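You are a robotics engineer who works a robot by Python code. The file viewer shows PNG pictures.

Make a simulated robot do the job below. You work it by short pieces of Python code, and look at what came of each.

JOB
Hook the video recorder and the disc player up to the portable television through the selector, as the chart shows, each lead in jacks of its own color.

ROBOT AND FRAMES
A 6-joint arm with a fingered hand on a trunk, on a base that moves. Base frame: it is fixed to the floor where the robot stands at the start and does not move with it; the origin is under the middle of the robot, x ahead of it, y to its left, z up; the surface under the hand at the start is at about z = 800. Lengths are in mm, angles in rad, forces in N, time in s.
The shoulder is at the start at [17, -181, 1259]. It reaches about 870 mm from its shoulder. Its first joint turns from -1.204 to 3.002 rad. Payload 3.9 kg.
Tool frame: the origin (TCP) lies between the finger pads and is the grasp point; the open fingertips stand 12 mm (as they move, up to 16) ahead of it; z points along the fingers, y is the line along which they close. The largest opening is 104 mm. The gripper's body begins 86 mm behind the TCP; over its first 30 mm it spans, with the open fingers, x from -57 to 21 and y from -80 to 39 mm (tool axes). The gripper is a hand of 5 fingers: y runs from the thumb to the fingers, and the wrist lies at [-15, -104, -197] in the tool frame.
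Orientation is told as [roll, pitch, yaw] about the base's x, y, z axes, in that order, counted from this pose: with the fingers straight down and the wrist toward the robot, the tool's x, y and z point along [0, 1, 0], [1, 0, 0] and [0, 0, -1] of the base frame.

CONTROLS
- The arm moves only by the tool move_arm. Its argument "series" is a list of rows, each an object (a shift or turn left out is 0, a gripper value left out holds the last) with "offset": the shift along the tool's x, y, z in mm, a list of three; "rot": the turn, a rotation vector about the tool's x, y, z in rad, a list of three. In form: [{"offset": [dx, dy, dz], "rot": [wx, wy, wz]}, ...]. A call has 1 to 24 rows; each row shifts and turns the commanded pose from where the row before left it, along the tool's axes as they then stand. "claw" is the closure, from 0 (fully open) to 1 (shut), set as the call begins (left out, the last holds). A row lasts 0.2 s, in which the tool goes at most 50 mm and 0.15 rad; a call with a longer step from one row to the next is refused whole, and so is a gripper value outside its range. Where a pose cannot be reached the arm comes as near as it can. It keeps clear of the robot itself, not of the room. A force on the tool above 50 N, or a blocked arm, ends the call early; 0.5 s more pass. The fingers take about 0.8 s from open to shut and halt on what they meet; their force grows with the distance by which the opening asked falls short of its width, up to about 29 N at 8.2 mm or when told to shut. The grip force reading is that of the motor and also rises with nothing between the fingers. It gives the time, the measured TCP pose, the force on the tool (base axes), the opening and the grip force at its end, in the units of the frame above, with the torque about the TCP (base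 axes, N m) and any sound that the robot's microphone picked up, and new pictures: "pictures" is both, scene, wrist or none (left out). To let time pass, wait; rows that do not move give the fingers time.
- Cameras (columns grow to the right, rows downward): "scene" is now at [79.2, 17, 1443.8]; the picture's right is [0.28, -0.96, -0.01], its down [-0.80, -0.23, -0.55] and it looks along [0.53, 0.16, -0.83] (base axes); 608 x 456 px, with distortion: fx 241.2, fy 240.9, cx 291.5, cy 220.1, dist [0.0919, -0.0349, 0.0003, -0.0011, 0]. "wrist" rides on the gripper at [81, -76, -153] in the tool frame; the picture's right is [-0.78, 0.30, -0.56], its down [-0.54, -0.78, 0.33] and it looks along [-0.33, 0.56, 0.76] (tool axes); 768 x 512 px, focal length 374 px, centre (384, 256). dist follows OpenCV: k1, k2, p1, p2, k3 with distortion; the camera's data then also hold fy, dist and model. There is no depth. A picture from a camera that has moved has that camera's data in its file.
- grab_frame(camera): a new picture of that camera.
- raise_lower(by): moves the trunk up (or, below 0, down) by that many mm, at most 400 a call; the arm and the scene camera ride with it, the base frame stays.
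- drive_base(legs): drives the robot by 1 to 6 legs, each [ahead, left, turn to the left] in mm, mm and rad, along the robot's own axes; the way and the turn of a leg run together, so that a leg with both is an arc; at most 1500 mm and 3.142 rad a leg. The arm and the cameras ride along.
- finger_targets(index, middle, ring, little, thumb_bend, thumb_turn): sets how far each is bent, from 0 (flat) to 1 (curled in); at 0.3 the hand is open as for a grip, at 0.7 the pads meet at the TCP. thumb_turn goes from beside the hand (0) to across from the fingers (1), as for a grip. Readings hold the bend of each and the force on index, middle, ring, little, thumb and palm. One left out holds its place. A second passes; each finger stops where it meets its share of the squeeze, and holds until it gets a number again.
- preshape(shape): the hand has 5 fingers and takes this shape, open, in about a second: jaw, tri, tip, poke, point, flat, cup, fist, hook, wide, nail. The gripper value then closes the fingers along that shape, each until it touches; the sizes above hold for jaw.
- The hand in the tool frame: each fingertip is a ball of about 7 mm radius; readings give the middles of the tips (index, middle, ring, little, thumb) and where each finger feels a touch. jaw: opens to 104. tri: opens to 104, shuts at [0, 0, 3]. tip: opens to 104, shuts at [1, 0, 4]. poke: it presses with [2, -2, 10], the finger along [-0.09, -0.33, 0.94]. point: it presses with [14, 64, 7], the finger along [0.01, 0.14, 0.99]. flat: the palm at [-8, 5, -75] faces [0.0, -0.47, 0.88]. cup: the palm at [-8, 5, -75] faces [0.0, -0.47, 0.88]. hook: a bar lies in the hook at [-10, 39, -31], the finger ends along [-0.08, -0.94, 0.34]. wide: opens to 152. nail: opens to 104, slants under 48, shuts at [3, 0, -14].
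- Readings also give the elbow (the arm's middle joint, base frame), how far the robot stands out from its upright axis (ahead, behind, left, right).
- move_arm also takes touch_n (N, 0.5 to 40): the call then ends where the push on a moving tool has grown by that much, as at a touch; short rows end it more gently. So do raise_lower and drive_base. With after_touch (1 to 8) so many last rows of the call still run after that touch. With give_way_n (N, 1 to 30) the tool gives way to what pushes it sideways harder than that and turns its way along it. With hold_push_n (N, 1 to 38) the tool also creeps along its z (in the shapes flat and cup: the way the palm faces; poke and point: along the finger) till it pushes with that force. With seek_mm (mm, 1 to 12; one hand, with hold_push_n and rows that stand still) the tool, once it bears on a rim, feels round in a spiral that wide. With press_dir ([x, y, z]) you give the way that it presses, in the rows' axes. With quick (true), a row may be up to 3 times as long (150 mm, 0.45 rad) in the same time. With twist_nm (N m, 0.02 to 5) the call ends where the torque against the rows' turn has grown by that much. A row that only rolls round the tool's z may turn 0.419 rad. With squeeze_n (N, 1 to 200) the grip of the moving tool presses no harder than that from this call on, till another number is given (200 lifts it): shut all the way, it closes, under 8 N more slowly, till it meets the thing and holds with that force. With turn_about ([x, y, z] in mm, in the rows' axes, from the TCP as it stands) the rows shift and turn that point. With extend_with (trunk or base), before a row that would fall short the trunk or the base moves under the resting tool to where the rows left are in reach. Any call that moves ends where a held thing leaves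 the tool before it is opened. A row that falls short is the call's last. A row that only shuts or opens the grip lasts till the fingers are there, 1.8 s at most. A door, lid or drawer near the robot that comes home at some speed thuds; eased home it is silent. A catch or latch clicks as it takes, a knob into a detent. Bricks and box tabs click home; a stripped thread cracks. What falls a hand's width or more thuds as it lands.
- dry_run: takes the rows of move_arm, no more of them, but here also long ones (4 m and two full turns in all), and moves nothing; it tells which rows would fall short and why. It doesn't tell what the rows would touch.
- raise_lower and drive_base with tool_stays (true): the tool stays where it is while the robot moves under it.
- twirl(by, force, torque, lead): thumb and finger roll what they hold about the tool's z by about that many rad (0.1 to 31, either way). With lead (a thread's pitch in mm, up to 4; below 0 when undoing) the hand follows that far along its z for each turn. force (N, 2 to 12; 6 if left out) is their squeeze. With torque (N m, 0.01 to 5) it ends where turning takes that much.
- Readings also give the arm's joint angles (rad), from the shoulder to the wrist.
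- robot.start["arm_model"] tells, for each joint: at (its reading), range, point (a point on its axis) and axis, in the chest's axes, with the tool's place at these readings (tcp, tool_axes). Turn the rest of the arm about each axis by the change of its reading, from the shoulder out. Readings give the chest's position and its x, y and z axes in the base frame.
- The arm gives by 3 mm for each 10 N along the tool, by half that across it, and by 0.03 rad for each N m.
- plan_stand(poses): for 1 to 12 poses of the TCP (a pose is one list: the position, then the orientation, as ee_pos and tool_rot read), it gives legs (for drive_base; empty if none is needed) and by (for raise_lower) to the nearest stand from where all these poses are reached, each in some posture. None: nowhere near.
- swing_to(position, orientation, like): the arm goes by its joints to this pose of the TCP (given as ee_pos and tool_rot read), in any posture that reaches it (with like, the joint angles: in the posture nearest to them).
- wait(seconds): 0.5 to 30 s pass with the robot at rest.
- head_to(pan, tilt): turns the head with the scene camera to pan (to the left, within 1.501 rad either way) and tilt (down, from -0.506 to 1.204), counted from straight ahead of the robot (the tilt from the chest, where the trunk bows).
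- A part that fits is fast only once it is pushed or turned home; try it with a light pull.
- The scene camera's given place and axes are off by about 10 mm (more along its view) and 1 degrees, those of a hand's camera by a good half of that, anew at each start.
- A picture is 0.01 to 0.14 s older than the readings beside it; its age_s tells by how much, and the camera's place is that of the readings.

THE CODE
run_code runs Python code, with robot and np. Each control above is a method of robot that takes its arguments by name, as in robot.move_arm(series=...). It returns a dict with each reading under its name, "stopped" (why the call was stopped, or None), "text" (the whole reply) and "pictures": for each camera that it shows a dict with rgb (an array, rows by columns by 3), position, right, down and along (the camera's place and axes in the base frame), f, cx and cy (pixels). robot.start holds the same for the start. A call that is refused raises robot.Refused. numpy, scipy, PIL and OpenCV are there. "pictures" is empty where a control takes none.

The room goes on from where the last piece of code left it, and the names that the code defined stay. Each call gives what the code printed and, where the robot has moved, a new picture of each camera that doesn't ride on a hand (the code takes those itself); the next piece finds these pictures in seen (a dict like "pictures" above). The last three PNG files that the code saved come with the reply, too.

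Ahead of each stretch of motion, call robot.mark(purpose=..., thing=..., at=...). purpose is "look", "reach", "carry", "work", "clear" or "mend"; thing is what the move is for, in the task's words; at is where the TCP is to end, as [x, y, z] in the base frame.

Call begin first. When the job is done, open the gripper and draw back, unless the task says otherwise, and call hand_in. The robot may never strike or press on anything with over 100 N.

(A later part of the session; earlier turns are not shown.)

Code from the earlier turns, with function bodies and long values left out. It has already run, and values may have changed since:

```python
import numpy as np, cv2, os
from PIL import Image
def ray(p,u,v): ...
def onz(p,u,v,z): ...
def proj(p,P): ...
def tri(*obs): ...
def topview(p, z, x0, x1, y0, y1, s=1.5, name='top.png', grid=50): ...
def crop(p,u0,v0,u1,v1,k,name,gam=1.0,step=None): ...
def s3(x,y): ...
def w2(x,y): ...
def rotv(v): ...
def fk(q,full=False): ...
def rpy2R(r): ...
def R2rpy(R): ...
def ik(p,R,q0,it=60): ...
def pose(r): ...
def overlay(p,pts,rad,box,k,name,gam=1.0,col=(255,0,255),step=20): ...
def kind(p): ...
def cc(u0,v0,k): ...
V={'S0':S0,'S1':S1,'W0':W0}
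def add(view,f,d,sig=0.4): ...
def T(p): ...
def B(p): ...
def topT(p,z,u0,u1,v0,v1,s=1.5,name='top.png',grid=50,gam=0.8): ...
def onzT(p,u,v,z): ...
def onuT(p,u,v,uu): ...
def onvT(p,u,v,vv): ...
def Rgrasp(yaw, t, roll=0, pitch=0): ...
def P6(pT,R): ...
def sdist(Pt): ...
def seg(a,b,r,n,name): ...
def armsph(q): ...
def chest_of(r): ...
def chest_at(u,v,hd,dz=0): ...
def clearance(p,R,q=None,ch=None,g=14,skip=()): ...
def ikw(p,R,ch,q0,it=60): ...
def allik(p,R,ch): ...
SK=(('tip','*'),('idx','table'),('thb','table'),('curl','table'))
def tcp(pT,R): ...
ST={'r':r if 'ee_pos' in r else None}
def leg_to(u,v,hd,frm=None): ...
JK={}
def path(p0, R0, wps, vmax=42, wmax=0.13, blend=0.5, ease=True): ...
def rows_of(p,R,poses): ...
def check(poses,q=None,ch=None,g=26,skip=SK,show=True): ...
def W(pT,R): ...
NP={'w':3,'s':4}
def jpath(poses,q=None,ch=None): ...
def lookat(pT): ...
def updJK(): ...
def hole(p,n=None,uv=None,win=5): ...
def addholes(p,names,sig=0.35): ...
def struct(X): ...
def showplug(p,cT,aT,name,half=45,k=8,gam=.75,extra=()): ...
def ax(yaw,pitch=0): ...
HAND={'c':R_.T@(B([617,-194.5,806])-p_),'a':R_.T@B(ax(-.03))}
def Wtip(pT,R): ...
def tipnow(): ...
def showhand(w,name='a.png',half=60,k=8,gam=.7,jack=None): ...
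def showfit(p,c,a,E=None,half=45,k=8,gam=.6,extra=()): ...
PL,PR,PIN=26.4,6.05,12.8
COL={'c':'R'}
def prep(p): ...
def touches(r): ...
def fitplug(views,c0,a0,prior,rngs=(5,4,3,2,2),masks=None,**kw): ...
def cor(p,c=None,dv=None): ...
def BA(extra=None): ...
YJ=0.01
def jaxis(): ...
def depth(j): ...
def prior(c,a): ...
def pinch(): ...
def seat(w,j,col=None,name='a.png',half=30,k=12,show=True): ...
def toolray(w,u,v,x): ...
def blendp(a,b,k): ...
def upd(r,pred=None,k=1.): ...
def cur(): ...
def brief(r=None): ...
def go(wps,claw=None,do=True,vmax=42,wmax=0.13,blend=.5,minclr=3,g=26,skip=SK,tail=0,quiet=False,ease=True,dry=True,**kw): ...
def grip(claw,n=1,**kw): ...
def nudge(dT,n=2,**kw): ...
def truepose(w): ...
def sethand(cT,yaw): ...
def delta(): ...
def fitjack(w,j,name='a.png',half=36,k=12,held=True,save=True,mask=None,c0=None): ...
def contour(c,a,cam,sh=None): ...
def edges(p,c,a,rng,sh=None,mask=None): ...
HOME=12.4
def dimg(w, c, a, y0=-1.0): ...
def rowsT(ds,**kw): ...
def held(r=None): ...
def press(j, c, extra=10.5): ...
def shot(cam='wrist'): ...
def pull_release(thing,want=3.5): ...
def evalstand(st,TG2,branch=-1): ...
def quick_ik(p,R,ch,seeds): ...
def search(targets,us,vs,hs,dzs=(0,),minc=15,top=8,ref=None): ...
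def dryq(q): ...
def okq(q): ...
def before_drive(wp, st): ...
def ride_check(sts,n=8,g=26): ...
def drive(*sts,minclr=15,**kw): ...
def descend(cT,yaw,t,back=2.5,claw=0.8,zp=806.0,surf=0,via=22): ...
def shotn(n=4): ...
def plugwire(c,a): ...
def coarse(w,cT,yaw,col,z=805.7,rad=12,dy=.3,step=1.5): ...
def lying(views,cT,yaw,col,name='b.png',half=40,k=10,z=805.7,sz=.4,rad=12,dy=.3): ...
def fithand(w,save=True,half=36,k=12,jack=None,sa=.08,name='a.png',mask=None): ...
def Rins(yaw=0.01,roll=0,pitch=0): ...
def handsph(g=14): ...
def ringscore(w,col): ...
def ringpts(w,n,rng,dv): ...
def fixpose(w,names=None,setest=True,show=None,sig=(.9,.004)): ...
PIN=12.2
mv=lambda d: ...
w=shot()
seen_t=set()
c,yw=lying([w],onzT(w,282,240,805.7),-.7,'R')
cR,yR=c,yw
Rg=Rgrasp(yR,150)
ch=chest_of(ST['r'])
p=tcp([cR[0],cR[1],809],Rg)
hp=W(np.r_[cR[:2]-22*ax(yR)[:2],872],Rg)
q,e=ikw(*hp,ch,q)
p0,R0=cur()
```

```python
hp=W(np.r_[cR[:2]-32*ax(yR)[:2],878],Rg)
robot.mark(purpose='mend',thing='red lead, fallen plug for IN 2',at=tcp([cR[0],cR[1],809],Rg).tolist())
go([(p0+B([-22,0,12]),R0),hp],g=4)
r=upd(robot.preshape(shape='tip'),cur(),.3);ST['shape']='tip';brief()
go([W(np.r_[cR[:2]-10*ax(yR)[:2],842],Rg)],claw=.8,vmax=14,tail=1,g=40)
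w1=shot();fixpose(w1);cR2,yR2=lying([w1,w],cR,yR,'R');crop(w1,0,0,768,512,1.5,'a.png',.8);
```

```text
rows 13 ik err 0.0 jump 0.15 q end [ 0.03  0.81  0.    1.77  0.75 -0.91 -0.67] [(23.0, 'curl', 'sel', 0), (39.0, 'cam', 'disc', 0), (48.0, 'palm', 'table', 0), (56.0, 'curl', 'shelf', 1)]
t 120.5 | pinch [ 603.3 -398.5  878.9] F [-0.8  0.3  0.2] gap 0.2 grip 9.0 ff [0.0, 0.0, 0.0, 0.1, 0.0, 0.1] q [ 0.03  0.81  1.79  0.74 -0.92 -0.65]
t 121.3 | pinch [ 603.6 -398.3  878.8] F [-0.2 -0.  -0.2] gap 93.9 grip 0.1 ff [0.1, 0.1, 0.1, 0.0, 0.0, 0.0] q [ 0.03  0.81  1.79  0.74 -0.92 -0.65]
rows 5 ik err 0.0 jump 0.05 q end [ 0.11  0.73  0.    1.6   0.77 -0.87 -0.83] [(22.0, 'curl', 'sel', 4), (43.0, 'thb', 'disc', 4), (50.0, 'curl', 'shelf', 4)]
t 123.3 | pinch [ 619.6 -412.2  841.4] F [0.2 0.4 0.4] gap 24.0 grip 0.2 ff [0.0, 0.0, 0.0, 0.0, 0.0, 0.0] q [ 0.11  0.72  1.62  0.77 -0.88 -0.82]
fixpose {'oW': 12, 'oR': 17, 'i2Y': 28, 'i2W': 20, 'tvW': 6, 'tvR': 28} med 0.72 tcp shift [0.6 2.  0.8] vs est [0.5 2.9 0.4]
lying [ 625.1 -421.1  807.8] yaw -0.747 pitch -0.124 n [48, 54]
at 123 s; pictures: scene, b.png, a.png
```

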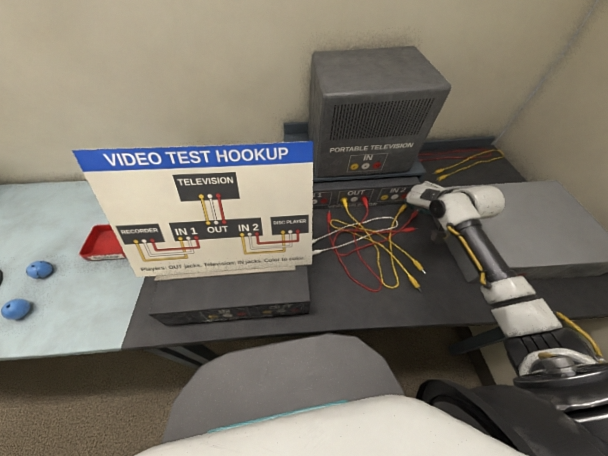

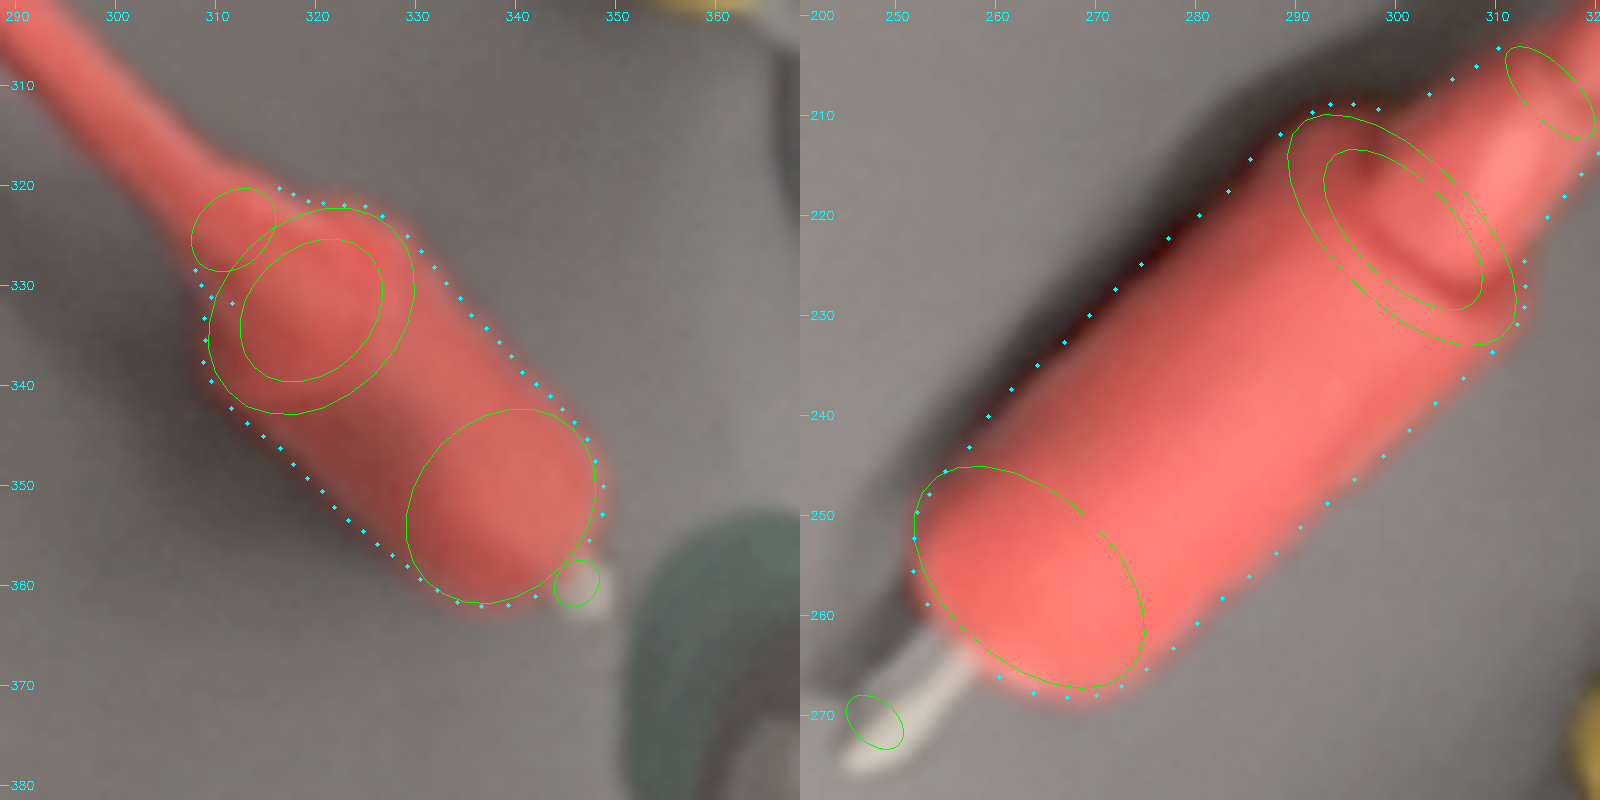

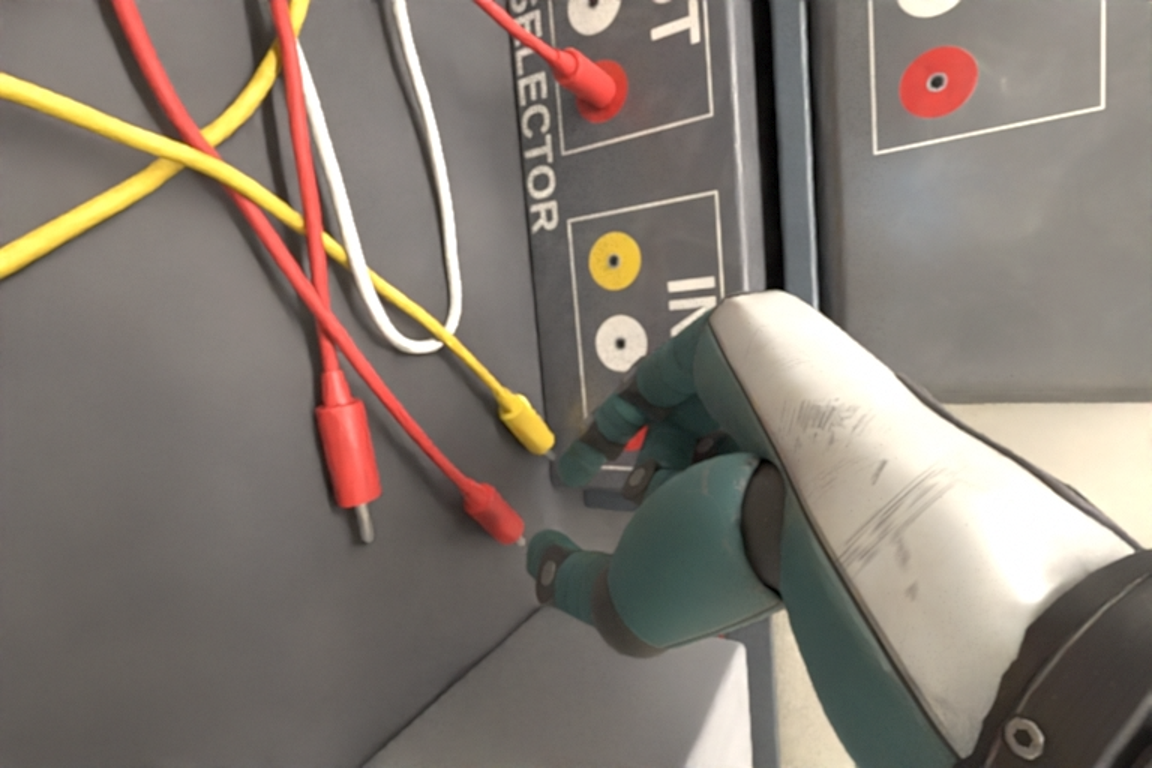

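```python
def take(cT,yaw,t,thing,back=2.5,sq=4.5,zp=808.6,surf=0,roll=0,pitch=0,purpose='reach',via=18,claw=.8):
    Rg=Rgrasp(yaw,t,roll);gp=np.array(cT)-back*ax(yaw);gp[2]=zp+surf
    robot.mark(purpose=purpose,thing=thing,at=tcp(gp,Rg).tolist())
    wps=([W(gp+[0,0,via],Rg)] if pinch()[2]>gp[2]+via+8 else [])+[W(gp,Rg)]
    r=go(wps,claw=claw,vmax=16,tail=1,minclr=0,quiet=True)
    dn=(Rg.T@[0,0,-1.]).tolist()
    r=robot.move_arm(series=[{'offset':[0,0,0]}]*2,claw=1.0,squeeze_n=sq,hold_push_n=1.5,press_dir=dn)
    e=cur();upd(r);pm=pose(r)[0];ST['est']=(np.r_[e[0][:2],.5*(pm[2]+e[0][2])],e[1]);brief()
    p,R=cur();c=R.T@(B(cT)-p);c[1]=-.8;HAND.update(c=c,a=R.T@B(ax(yaw,pitch)));print('hand',c.round(1),HAND['a'].round(2),delta())
    return r
def tipT(w):
    p,R=truepose(w);return T(p+R@(HAND['c']+HAND['a']*(PL/2+PIN)))
def look(j,name='a.png',**kw):
    COL.update(c=j[-1],ring=True);w=shot();fixpose(w);fithand(w,jack=j,name=name,**kw);return w
def feed(j,w,deep=6.5,touch=2.2):
    d=tipT(w)-JK[j];ja=jaxis(j) if 'YJS' in globals() else jaxis();aT=T(truepose(w)[1]@HAND['a']);s=-d@ja
    a=(aT+ja)/np.linalg.norm(aT+ja);pre=min(2.5,s);m=-d-pre*a
    n=max(1,int(np.ceil(np.linalg.norm(m)/5)));k=int(np.ceil((pre+deep)/2.5))
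    return rowsT([m/n]*n+[a*(pre+deep)/k]*k,touch_n=touch)
th='red lead, plug for IN 2'
take(cR2,yR2,150,th,pitch=-.06,purpose='mend')
if held():
    Ri=Rgrasp(YJ,147,-6);tp=JK['i2R']-10*jaxis()
    robot.mark(purpose='carry',thing=th,at=Wtip(tp,Ri)[0].tolist())
    p0,R0=cur()
    go([(p0+[0,0,22],R0),Wtip(tp-12*jaxis(),Ri),Wtip(tp,Ri)],g=10,wmax=.148,dry=False)
    w=look('i2R')
    print('dimg',dimg(w,truepose(w)[0]+truepose(w)[1]@HAND['c'],truepose(w)[1]@HAND['a']))
```

```text
t 124.9 | pinch [ 623.8 -422.2  807.3] F [1.7 0.7 2.1] gap 20.5 grip 5.9 ff [1.3, 0.0, 0.0, 0.0, 0.4, 0.1] q [ 0.14  0.7   1.49  0.87 -0.83 -1.01]
   >> touch: [[2.6, 13.1, 11.5], -, -, -, [3.9, -17.1, 10.7]]
   miss [ 0.6 -2.8 -1.3]
t 126.0 | pinch [ 622.4 -424.1  807.9] F [-0.5 -0.5  1.3] gap 17.4 grip 3.6 ff [2.4, 0.0, 0.0, 0.0, 1.5, 0.0] q [ 0.14  0.7   1.49  0.87 -0.83 -1.01]
   >> touch: [[1.6, 7.5, 5.5], -, -, -, [1.1, -6.3, 3.3]]
hand [-1.3 -0.8  4.9] [-0.83  0.    0.55] (0.1, 1.6)
at 126 s; pictures: scene
```

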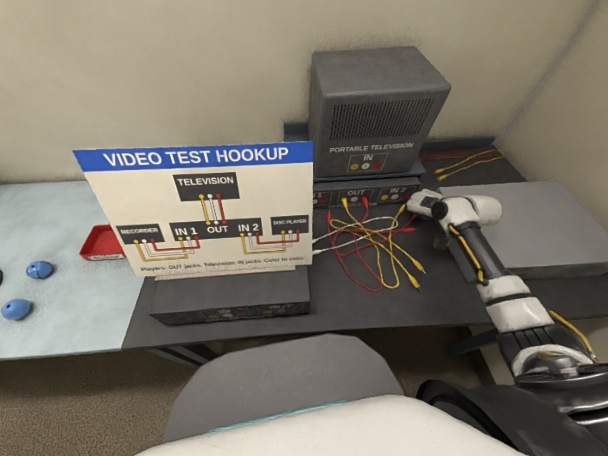

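```python
grip(1.0,squeeze_n=4.5)
if min(ST['r']['finger forces'][0],ST['r']['finger forces'][4])>1.8:
    Ri=Rgrasp(YJ,147,-6);tp=JK['i2R']-10*jaxis()
    robot.mark(purpose='carry',thing=th,at=Wtip(tp,Ri)[0].tolist())
    p0,R0=cur()
    go([(p0+[0,0,22],R0),Wtip(tp-12*jaxis(),Ri),Wtip(tp,Ri)],g=10,wmax=.148,dry=False)
    w=look('i2R')
    print('dimg',dimg(w,truepose(w)[0]+truepose(w)[1]@HAND['c'],truepose(w)[1]@HAND['a']))
```

```text
t 126.8 | pinch [ 622.6 -424.2  808.3] F [ 0.5 -0.6  1.2] gap 13.0 grip 2.9 ff [3.2, 0.0, 0.0, 0.0, 1.5, 0.0] q [ 0.14  0.7   1.49  0.87 -0.83 -1.01]
   >> touch: [[1.8, 8.8, 7.1], -, -, -, [1.4, -6.2, 3.9]]
at 127 s; pictures: scene
```

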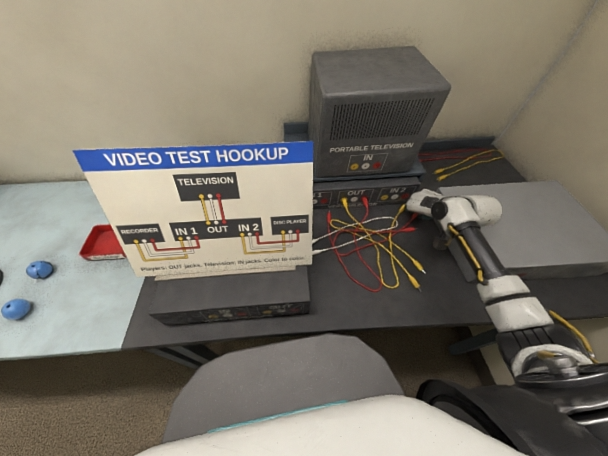

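```python
Ri=Rgrasp(YJ,147,-6);tp=JK['i2R']-10*jaxis()
robot.mark(purpose='carry',thing=th,at=Wtip(tp,Ri)[0].tolist())
rowsT([[0,0,.8],[0,0,1.2],[0,0,3]],claw=1.0,squeeze_n=4.5)
if min(ST['r']['finger forces'][0],ST['r']['finger forces'][4])>1.5:
    p0,R0=cur()
    go([(p0+[0,0,18],R0),Wtip(tp-12*jaxis(),Ri),Wtip(tp,Ri)],g=10,wmax=.148,dry=False)
    w=look('i2R')
    print('dimg',dimg(w,truepose(w)[0]+truepose(w)[1]@HAND['c'],truepose(w)[1]@HAND['a']))
```

```text
t 128.0 | pinch [ 623.  -421.8  812.4] F [0.  0.5 0.1] gap 14.0 grip 3.2 ff [1.6, 0.0, 0.0, 0.0, 1.8, 0.0] q [ 0.14  0.71  1.5   0.87 -0.84 -1.  ]
   >> touch: [[1.0, 5.9, 4.2], -, -, -, [1.6, -5.9, 4.3]]
rows 8 ik err 0.0 jump 0.18 q end [ 0.43  0.74  0.    1.22  1.32 -1.31 -1.97] [(18.0, 'curl', 'sel', 7), (29.0, 'cam', 'disc', 6), (45.0, 'curl', 'shelf', 7)]
t 130.6 | pinch [ 639.2 -396.8  842.9] F [ 0.   0.2 -0.7] gap 12.6 grip 2.8 ff [1.9, 0.0, 0.1, 0.0, 1.5, 0.0] q [ 0.43  0.74  1.24  1.32 -1.32 -1.95]
   >> touch: [[1.8, 5.9, 4.6], -, -, -, [-0.1, -5.6, 3.9]]
fixpose {'i1Y': 28, 'i1W': 27, 'i1R': 28, 'oY': 11, 'oW': 10, 'oR': 9, 'tvY': 28, 'tvW': 28, 'tvR': 19} med 0.5 tcp shift [-0.3  1.7  1. ] vs est [-0.2  1.4  1.1]
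in hand c [ 2.6 -0.2  8.2] a [-0.816 -0.054  0.576] out,ahead (4.9, 0.3) | yaw,pitch deg [-2.9 -2. ] tip shift [-1.5 -1.4 -5.5] n 34 rear px [360.6 318.5] ('tip-jack', array([-11.4,  -2.2,  -3.8]))
dimg (4.0, -1.3)
at 131 s; pictures: scene, a.png
```

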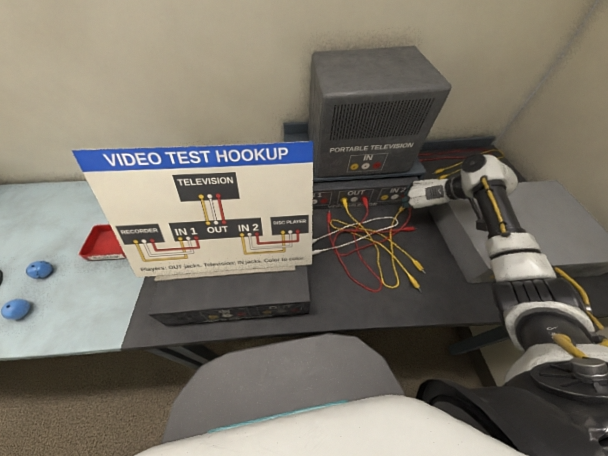

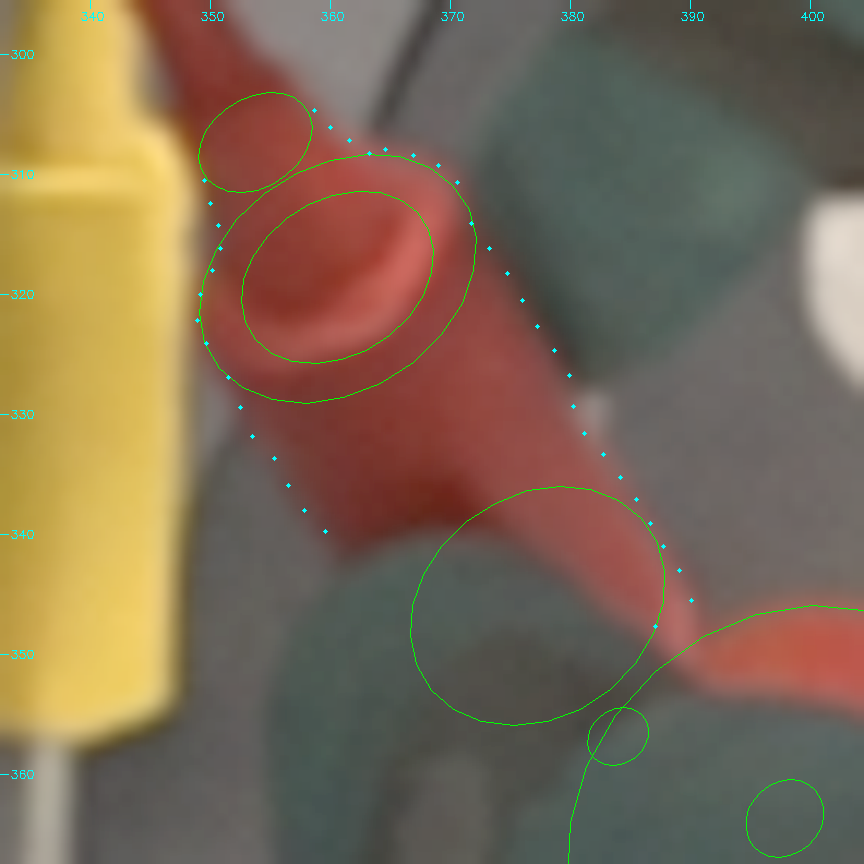

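```python
def feed(j,w,deep=6.5,touch=2.2,**kw):
    d=tipT(w)-JK[j];ja=jaxis();aT=T(truepose(w)[1]@HAND['a']);s=-d@ja
    a=(aT+ja)/np.linalg.norm(aT+ja);pre=min(2.5,s);m=-d-pre*a
    n=max(1,int(np.ceil(np.linalg.norm(m)/5)));k=int(np.ceil((pre+deep)/2.5))
    return rowsT([m/n]*n+[a*(pre+deep)/k]*k,touch_n=touch,**kw)
robot.mark(purpose='work',thing=th,at=Wtip(JK['i2R']+6*jaxis(),cur()[1])[0].tolist())
feed('i2R',w,claw=1.0,squeeze_n=6)
w=look('i2R');crop(w,320,270,440,400,8,'b.png',.7);
```

```text
t 132.9 | pinch [ 656.1 -395.2  846. ] F [-0.2  0.4 -0.4] gap 2.2 grip 0.2 ff [0.0, 0.1, 0.0, 0.1, 0.0, 0.1] q [ 0.52  0.7   1.16  1.26 -1.35 -1.98]
   >> stopped in row 6: the held thing left the tool; the commanded pose is now the measured one
fixpose {'i1Y': 28, 'i1W': 27, 'i1R': 28, 'oY': 10, 'oW': 7, 'oR': 16, 'tvY': 28, 'tvW': 28, 'tvR': 28} med 0.51 tcp shift [-0.5  0.8 -0.1] vs est [-0.5  0.8 -0.1]
in hand c [ 1.2 -0.5  7.4] a [-0.826 -0.052  0.562] out,ahead (3.5, 0.9) | yaw,pitch deg [-2.7 -1.2] tip shift [ 0.7 -0.   1.9] n 4 rear px [358.6 322.1] ('tip-jack', array([ 6.1, -1.4, -0. ]))
at 133 s; pictures: scene, a.png, b.png
```

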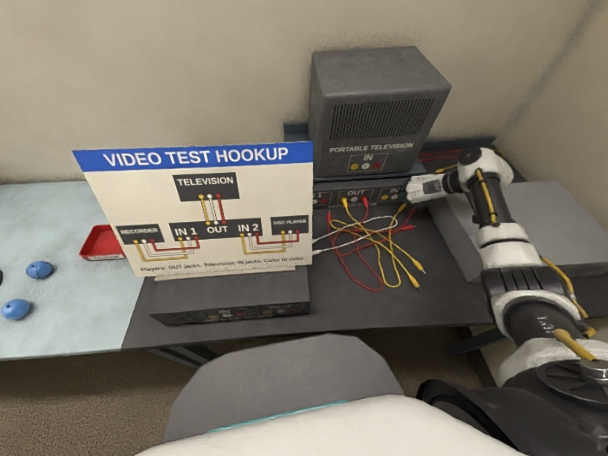

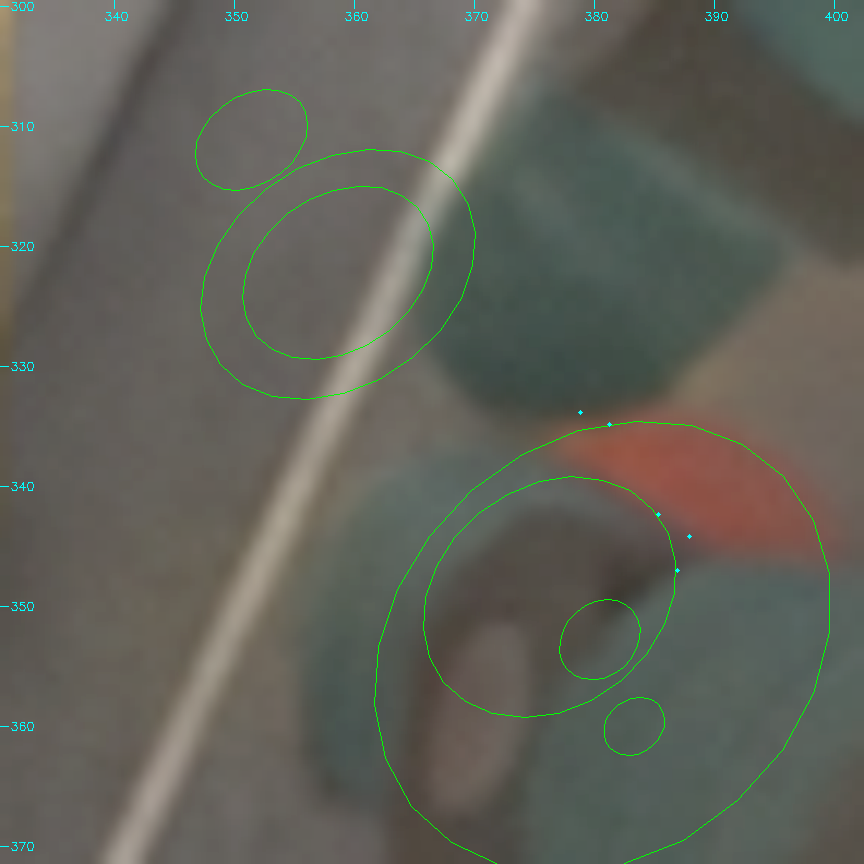

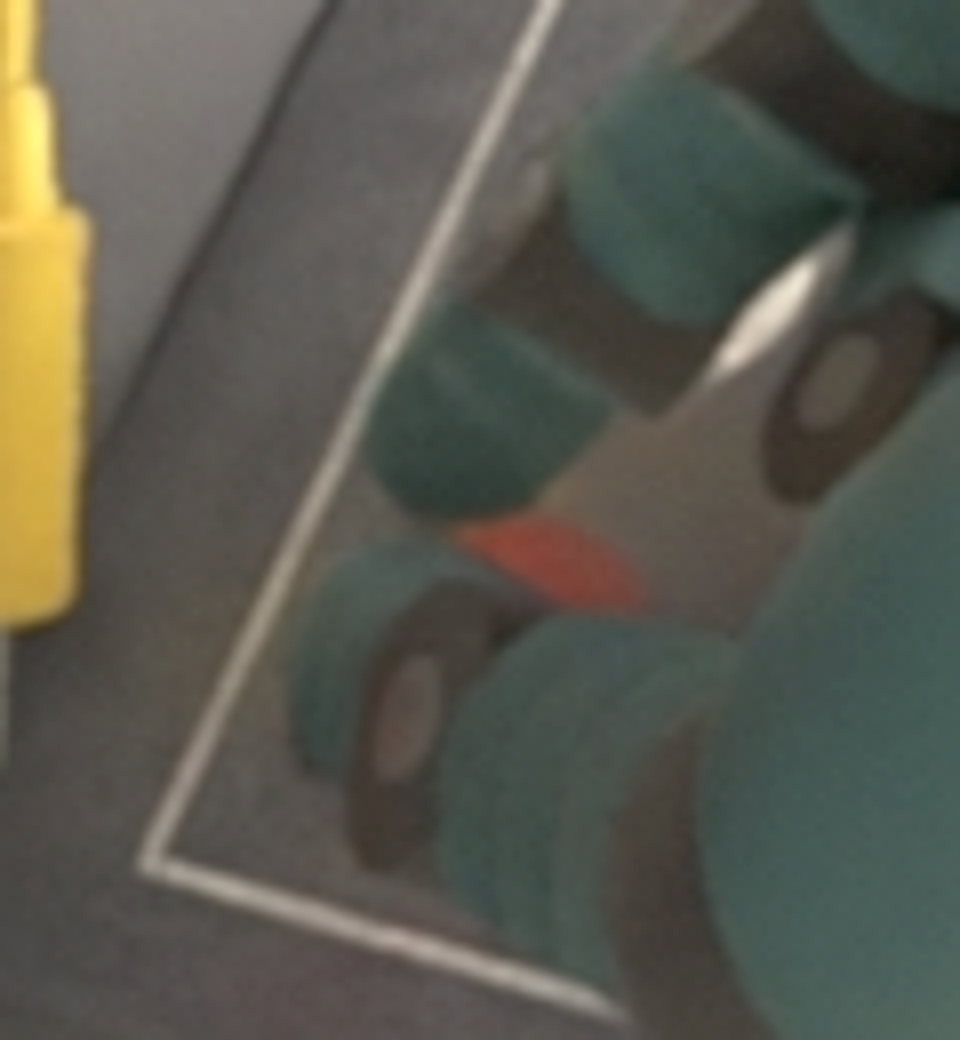

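```python
ims=[]
for n in ['W43','W44','W45','W46','W47','W49']:
    im=crop(V[n],335,265,435,385,4.5,None,.7,step=20);cv2.putText(im,n+' %.1f'%V[n]['r']['t'],(40,530),0,.8,(0,255,0),2);ims.append(im)
Image.fromarray(np.vstack([np.hstack(ims[:3]),np.hstack(ims[3:])])).save('a.png')
ims=[]
for n in ['W7','W13','W22','W24','W38','W%d'%(NP['w']-2)]:
    im=crop(V[n],325,275,425,395,4.5,None,.7,step=20);cv2.putText(im,n+' %.1f'%V[n]['r']['t'],(40,530),0,.8,(0,255,0),2);ims.append(im)
Image.fromarray(np.vstack([np.hstack(ims[:3]),np.hstack(ims[3:])])).save('b.png')
crop(w,0,0,768,512,1.5,'c.png',.8);
```

```text
at 133 s; pictures: a.png, b.png, c.png
```

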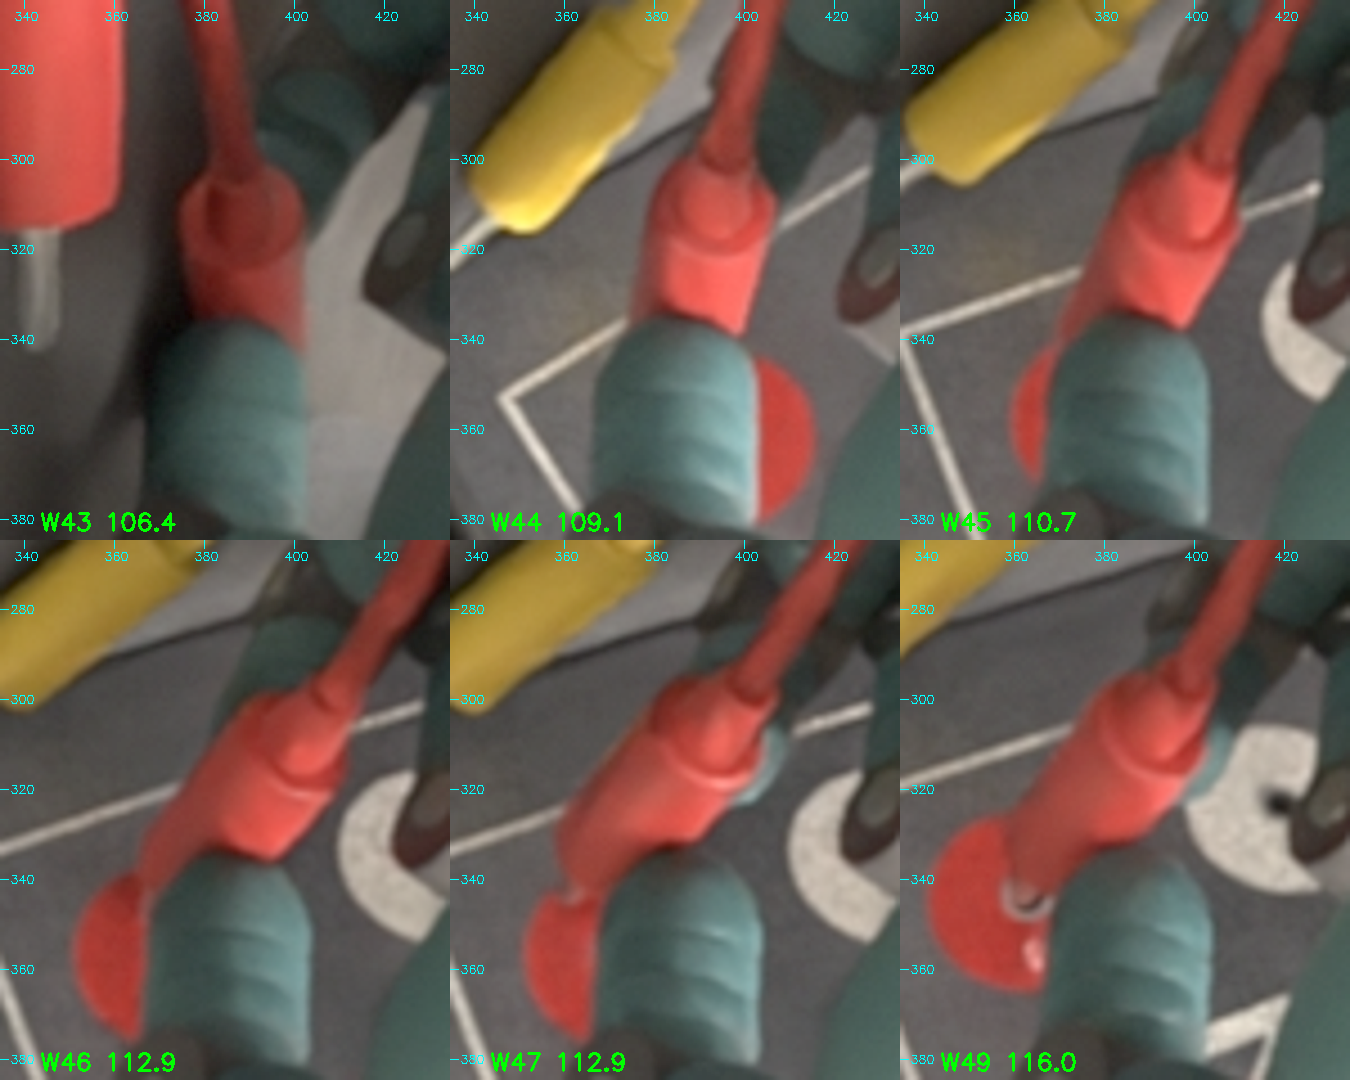

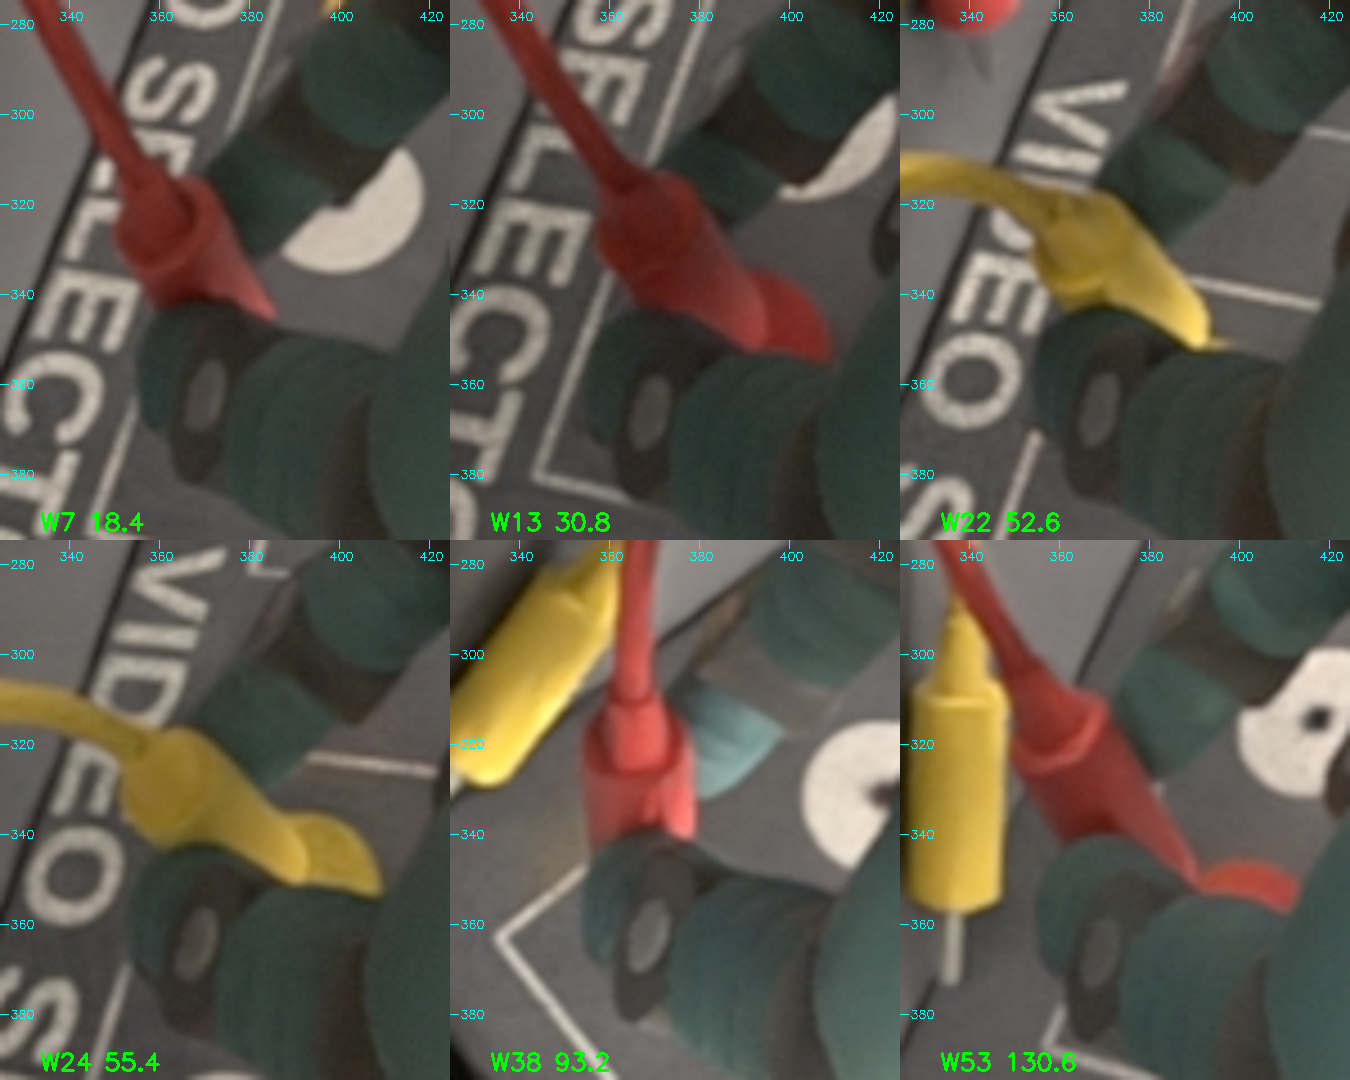

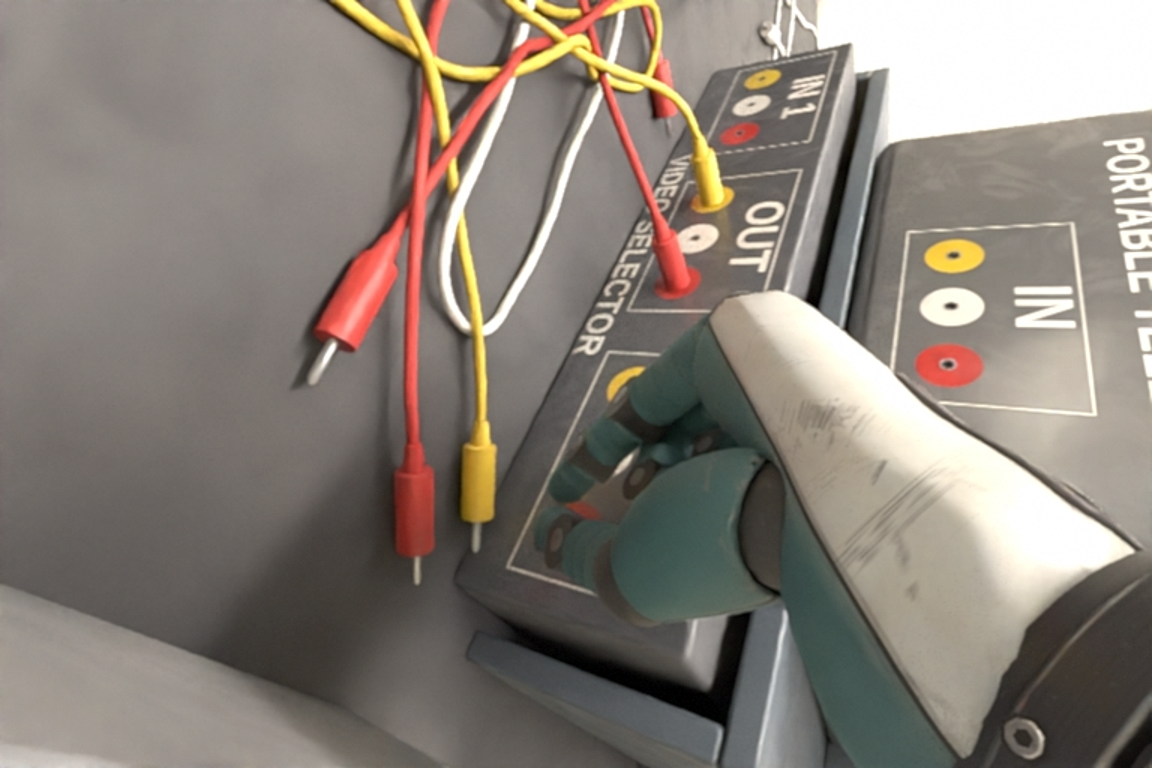

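```python
s=shot('scene')
c1,y1=lying([w],onzT(w,277,340,805.7),-.75,'R',name='a.png')
c2,y2=lying([w],onzT(w,236,203,807),-1.25,'R',name='b.png')
c3,y3=lying([w],onzT(w,319,322,805.7),-.75,'Y',name=None)
topT(w,806,500,700,-480,-280,4,'c.png');
```

```text
lying [ 636.7 -416.1  806.3] yaw -0.745 pitch -0.048 n [54]
lying [ 573.7 -381.4  805.8] yaw -1.371 pitch -0.022 n [50]
lying [ 658.  -392.1  806.2] yaw -0.807 pitch -0.047 n [54]
at 133 s; pictures: a.png, b.png, c.png
```

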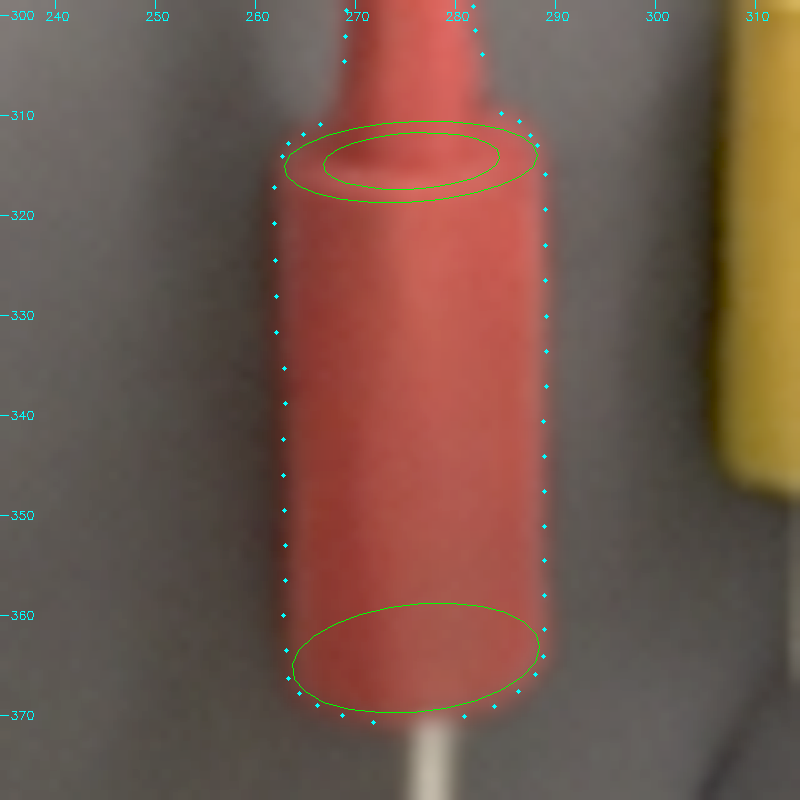

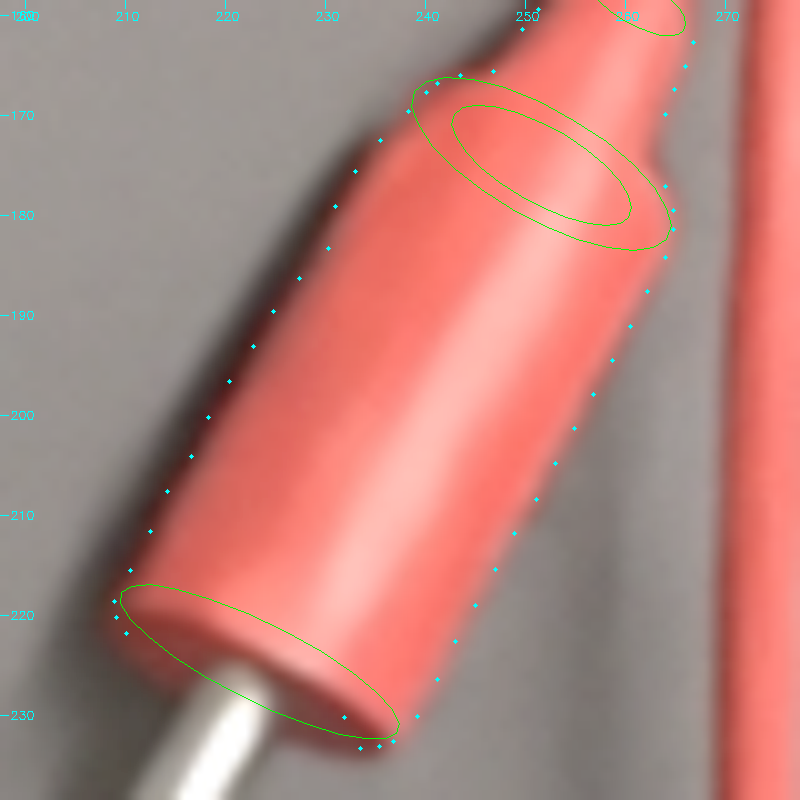

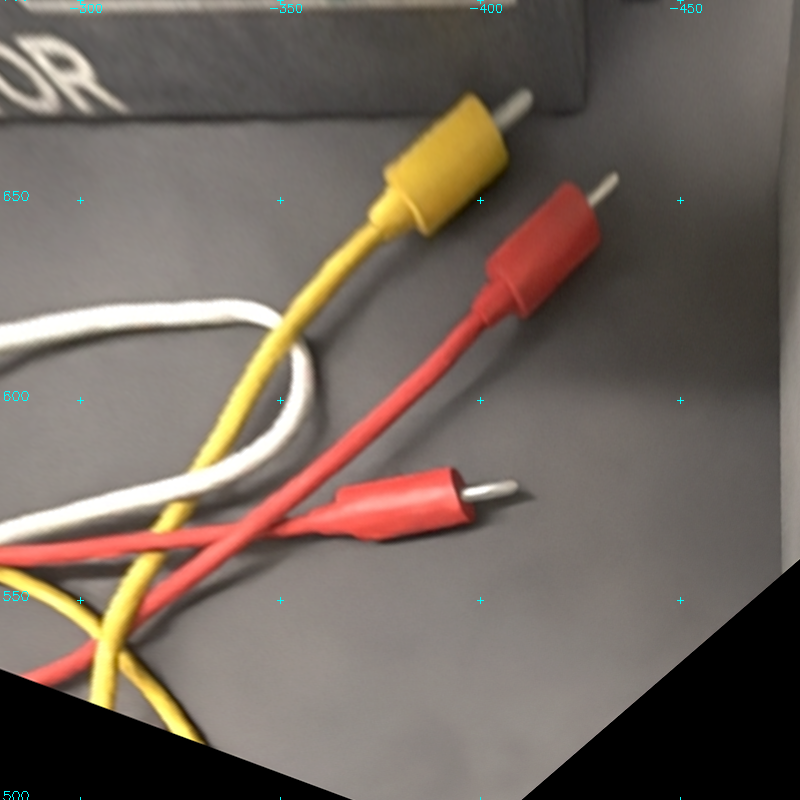

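```python
Rg=Rgrasp(y1,137);ST['est']=blendp(cur(),truepose(w),.5)
robot.mark(purpose='mend',thing='red lead, fallen plug for IN 2',at=tcp([c1[0],c1[1],808],Rg).tolist())
print(clearance(*W([c1[0],c1[1],808],Rg),g=22,skip=SK)[:3])
p0,R0=cur()
go([(p0+B([-14,0,2]),R0),W(np.r_[c1[:2]-6*ax(y1)[:2],834],Rg)],claw=.8,g=22,squeeze_n=9)
w1=shot();fixpose(w1);cR,yR=lying([w1,w],c1,y1,'R');
```

```text
[(14.0, 'curl', 'sel'), (42.0, 'curl', 'shelf'), (44.0, 'cam', 'table')]
rows 8 ik err 0.0 jump 0.18 q end [ 0.05  0.65  0.    1.6   0.61 -0.68 -0.94] [(16.0, 'curl', 'sel', 0), (33.0, 'cam', 'disc', 1), (40.0, 'curl', 'shelf', 0)]
t 135.7 | pinch [ 632.8 -412.2  833.9] F [-1.   0.6 -0.3] gap 19.2 grip 0.0 ff [0.0, 0.0, 0.0, 0.0, 0.0, 0.0] q [ 0.05  0.65  1.61  0.6  -0.68 -0.94]
fixpose {'oW': 10, 'oR': 23, 'i2Y': 28, 'i2W': 15, 'tvW': 28, 'tvR': 28} med 0.76 tcp shift [0.4 2.4 0.5] vs est [0.5 2.4 0.5]
lying [ 635.7 -416.5  807.1] yaw -0.727 pitch -0.076 n [48, 54]
at 136 s; pictures: scene, b.png
```

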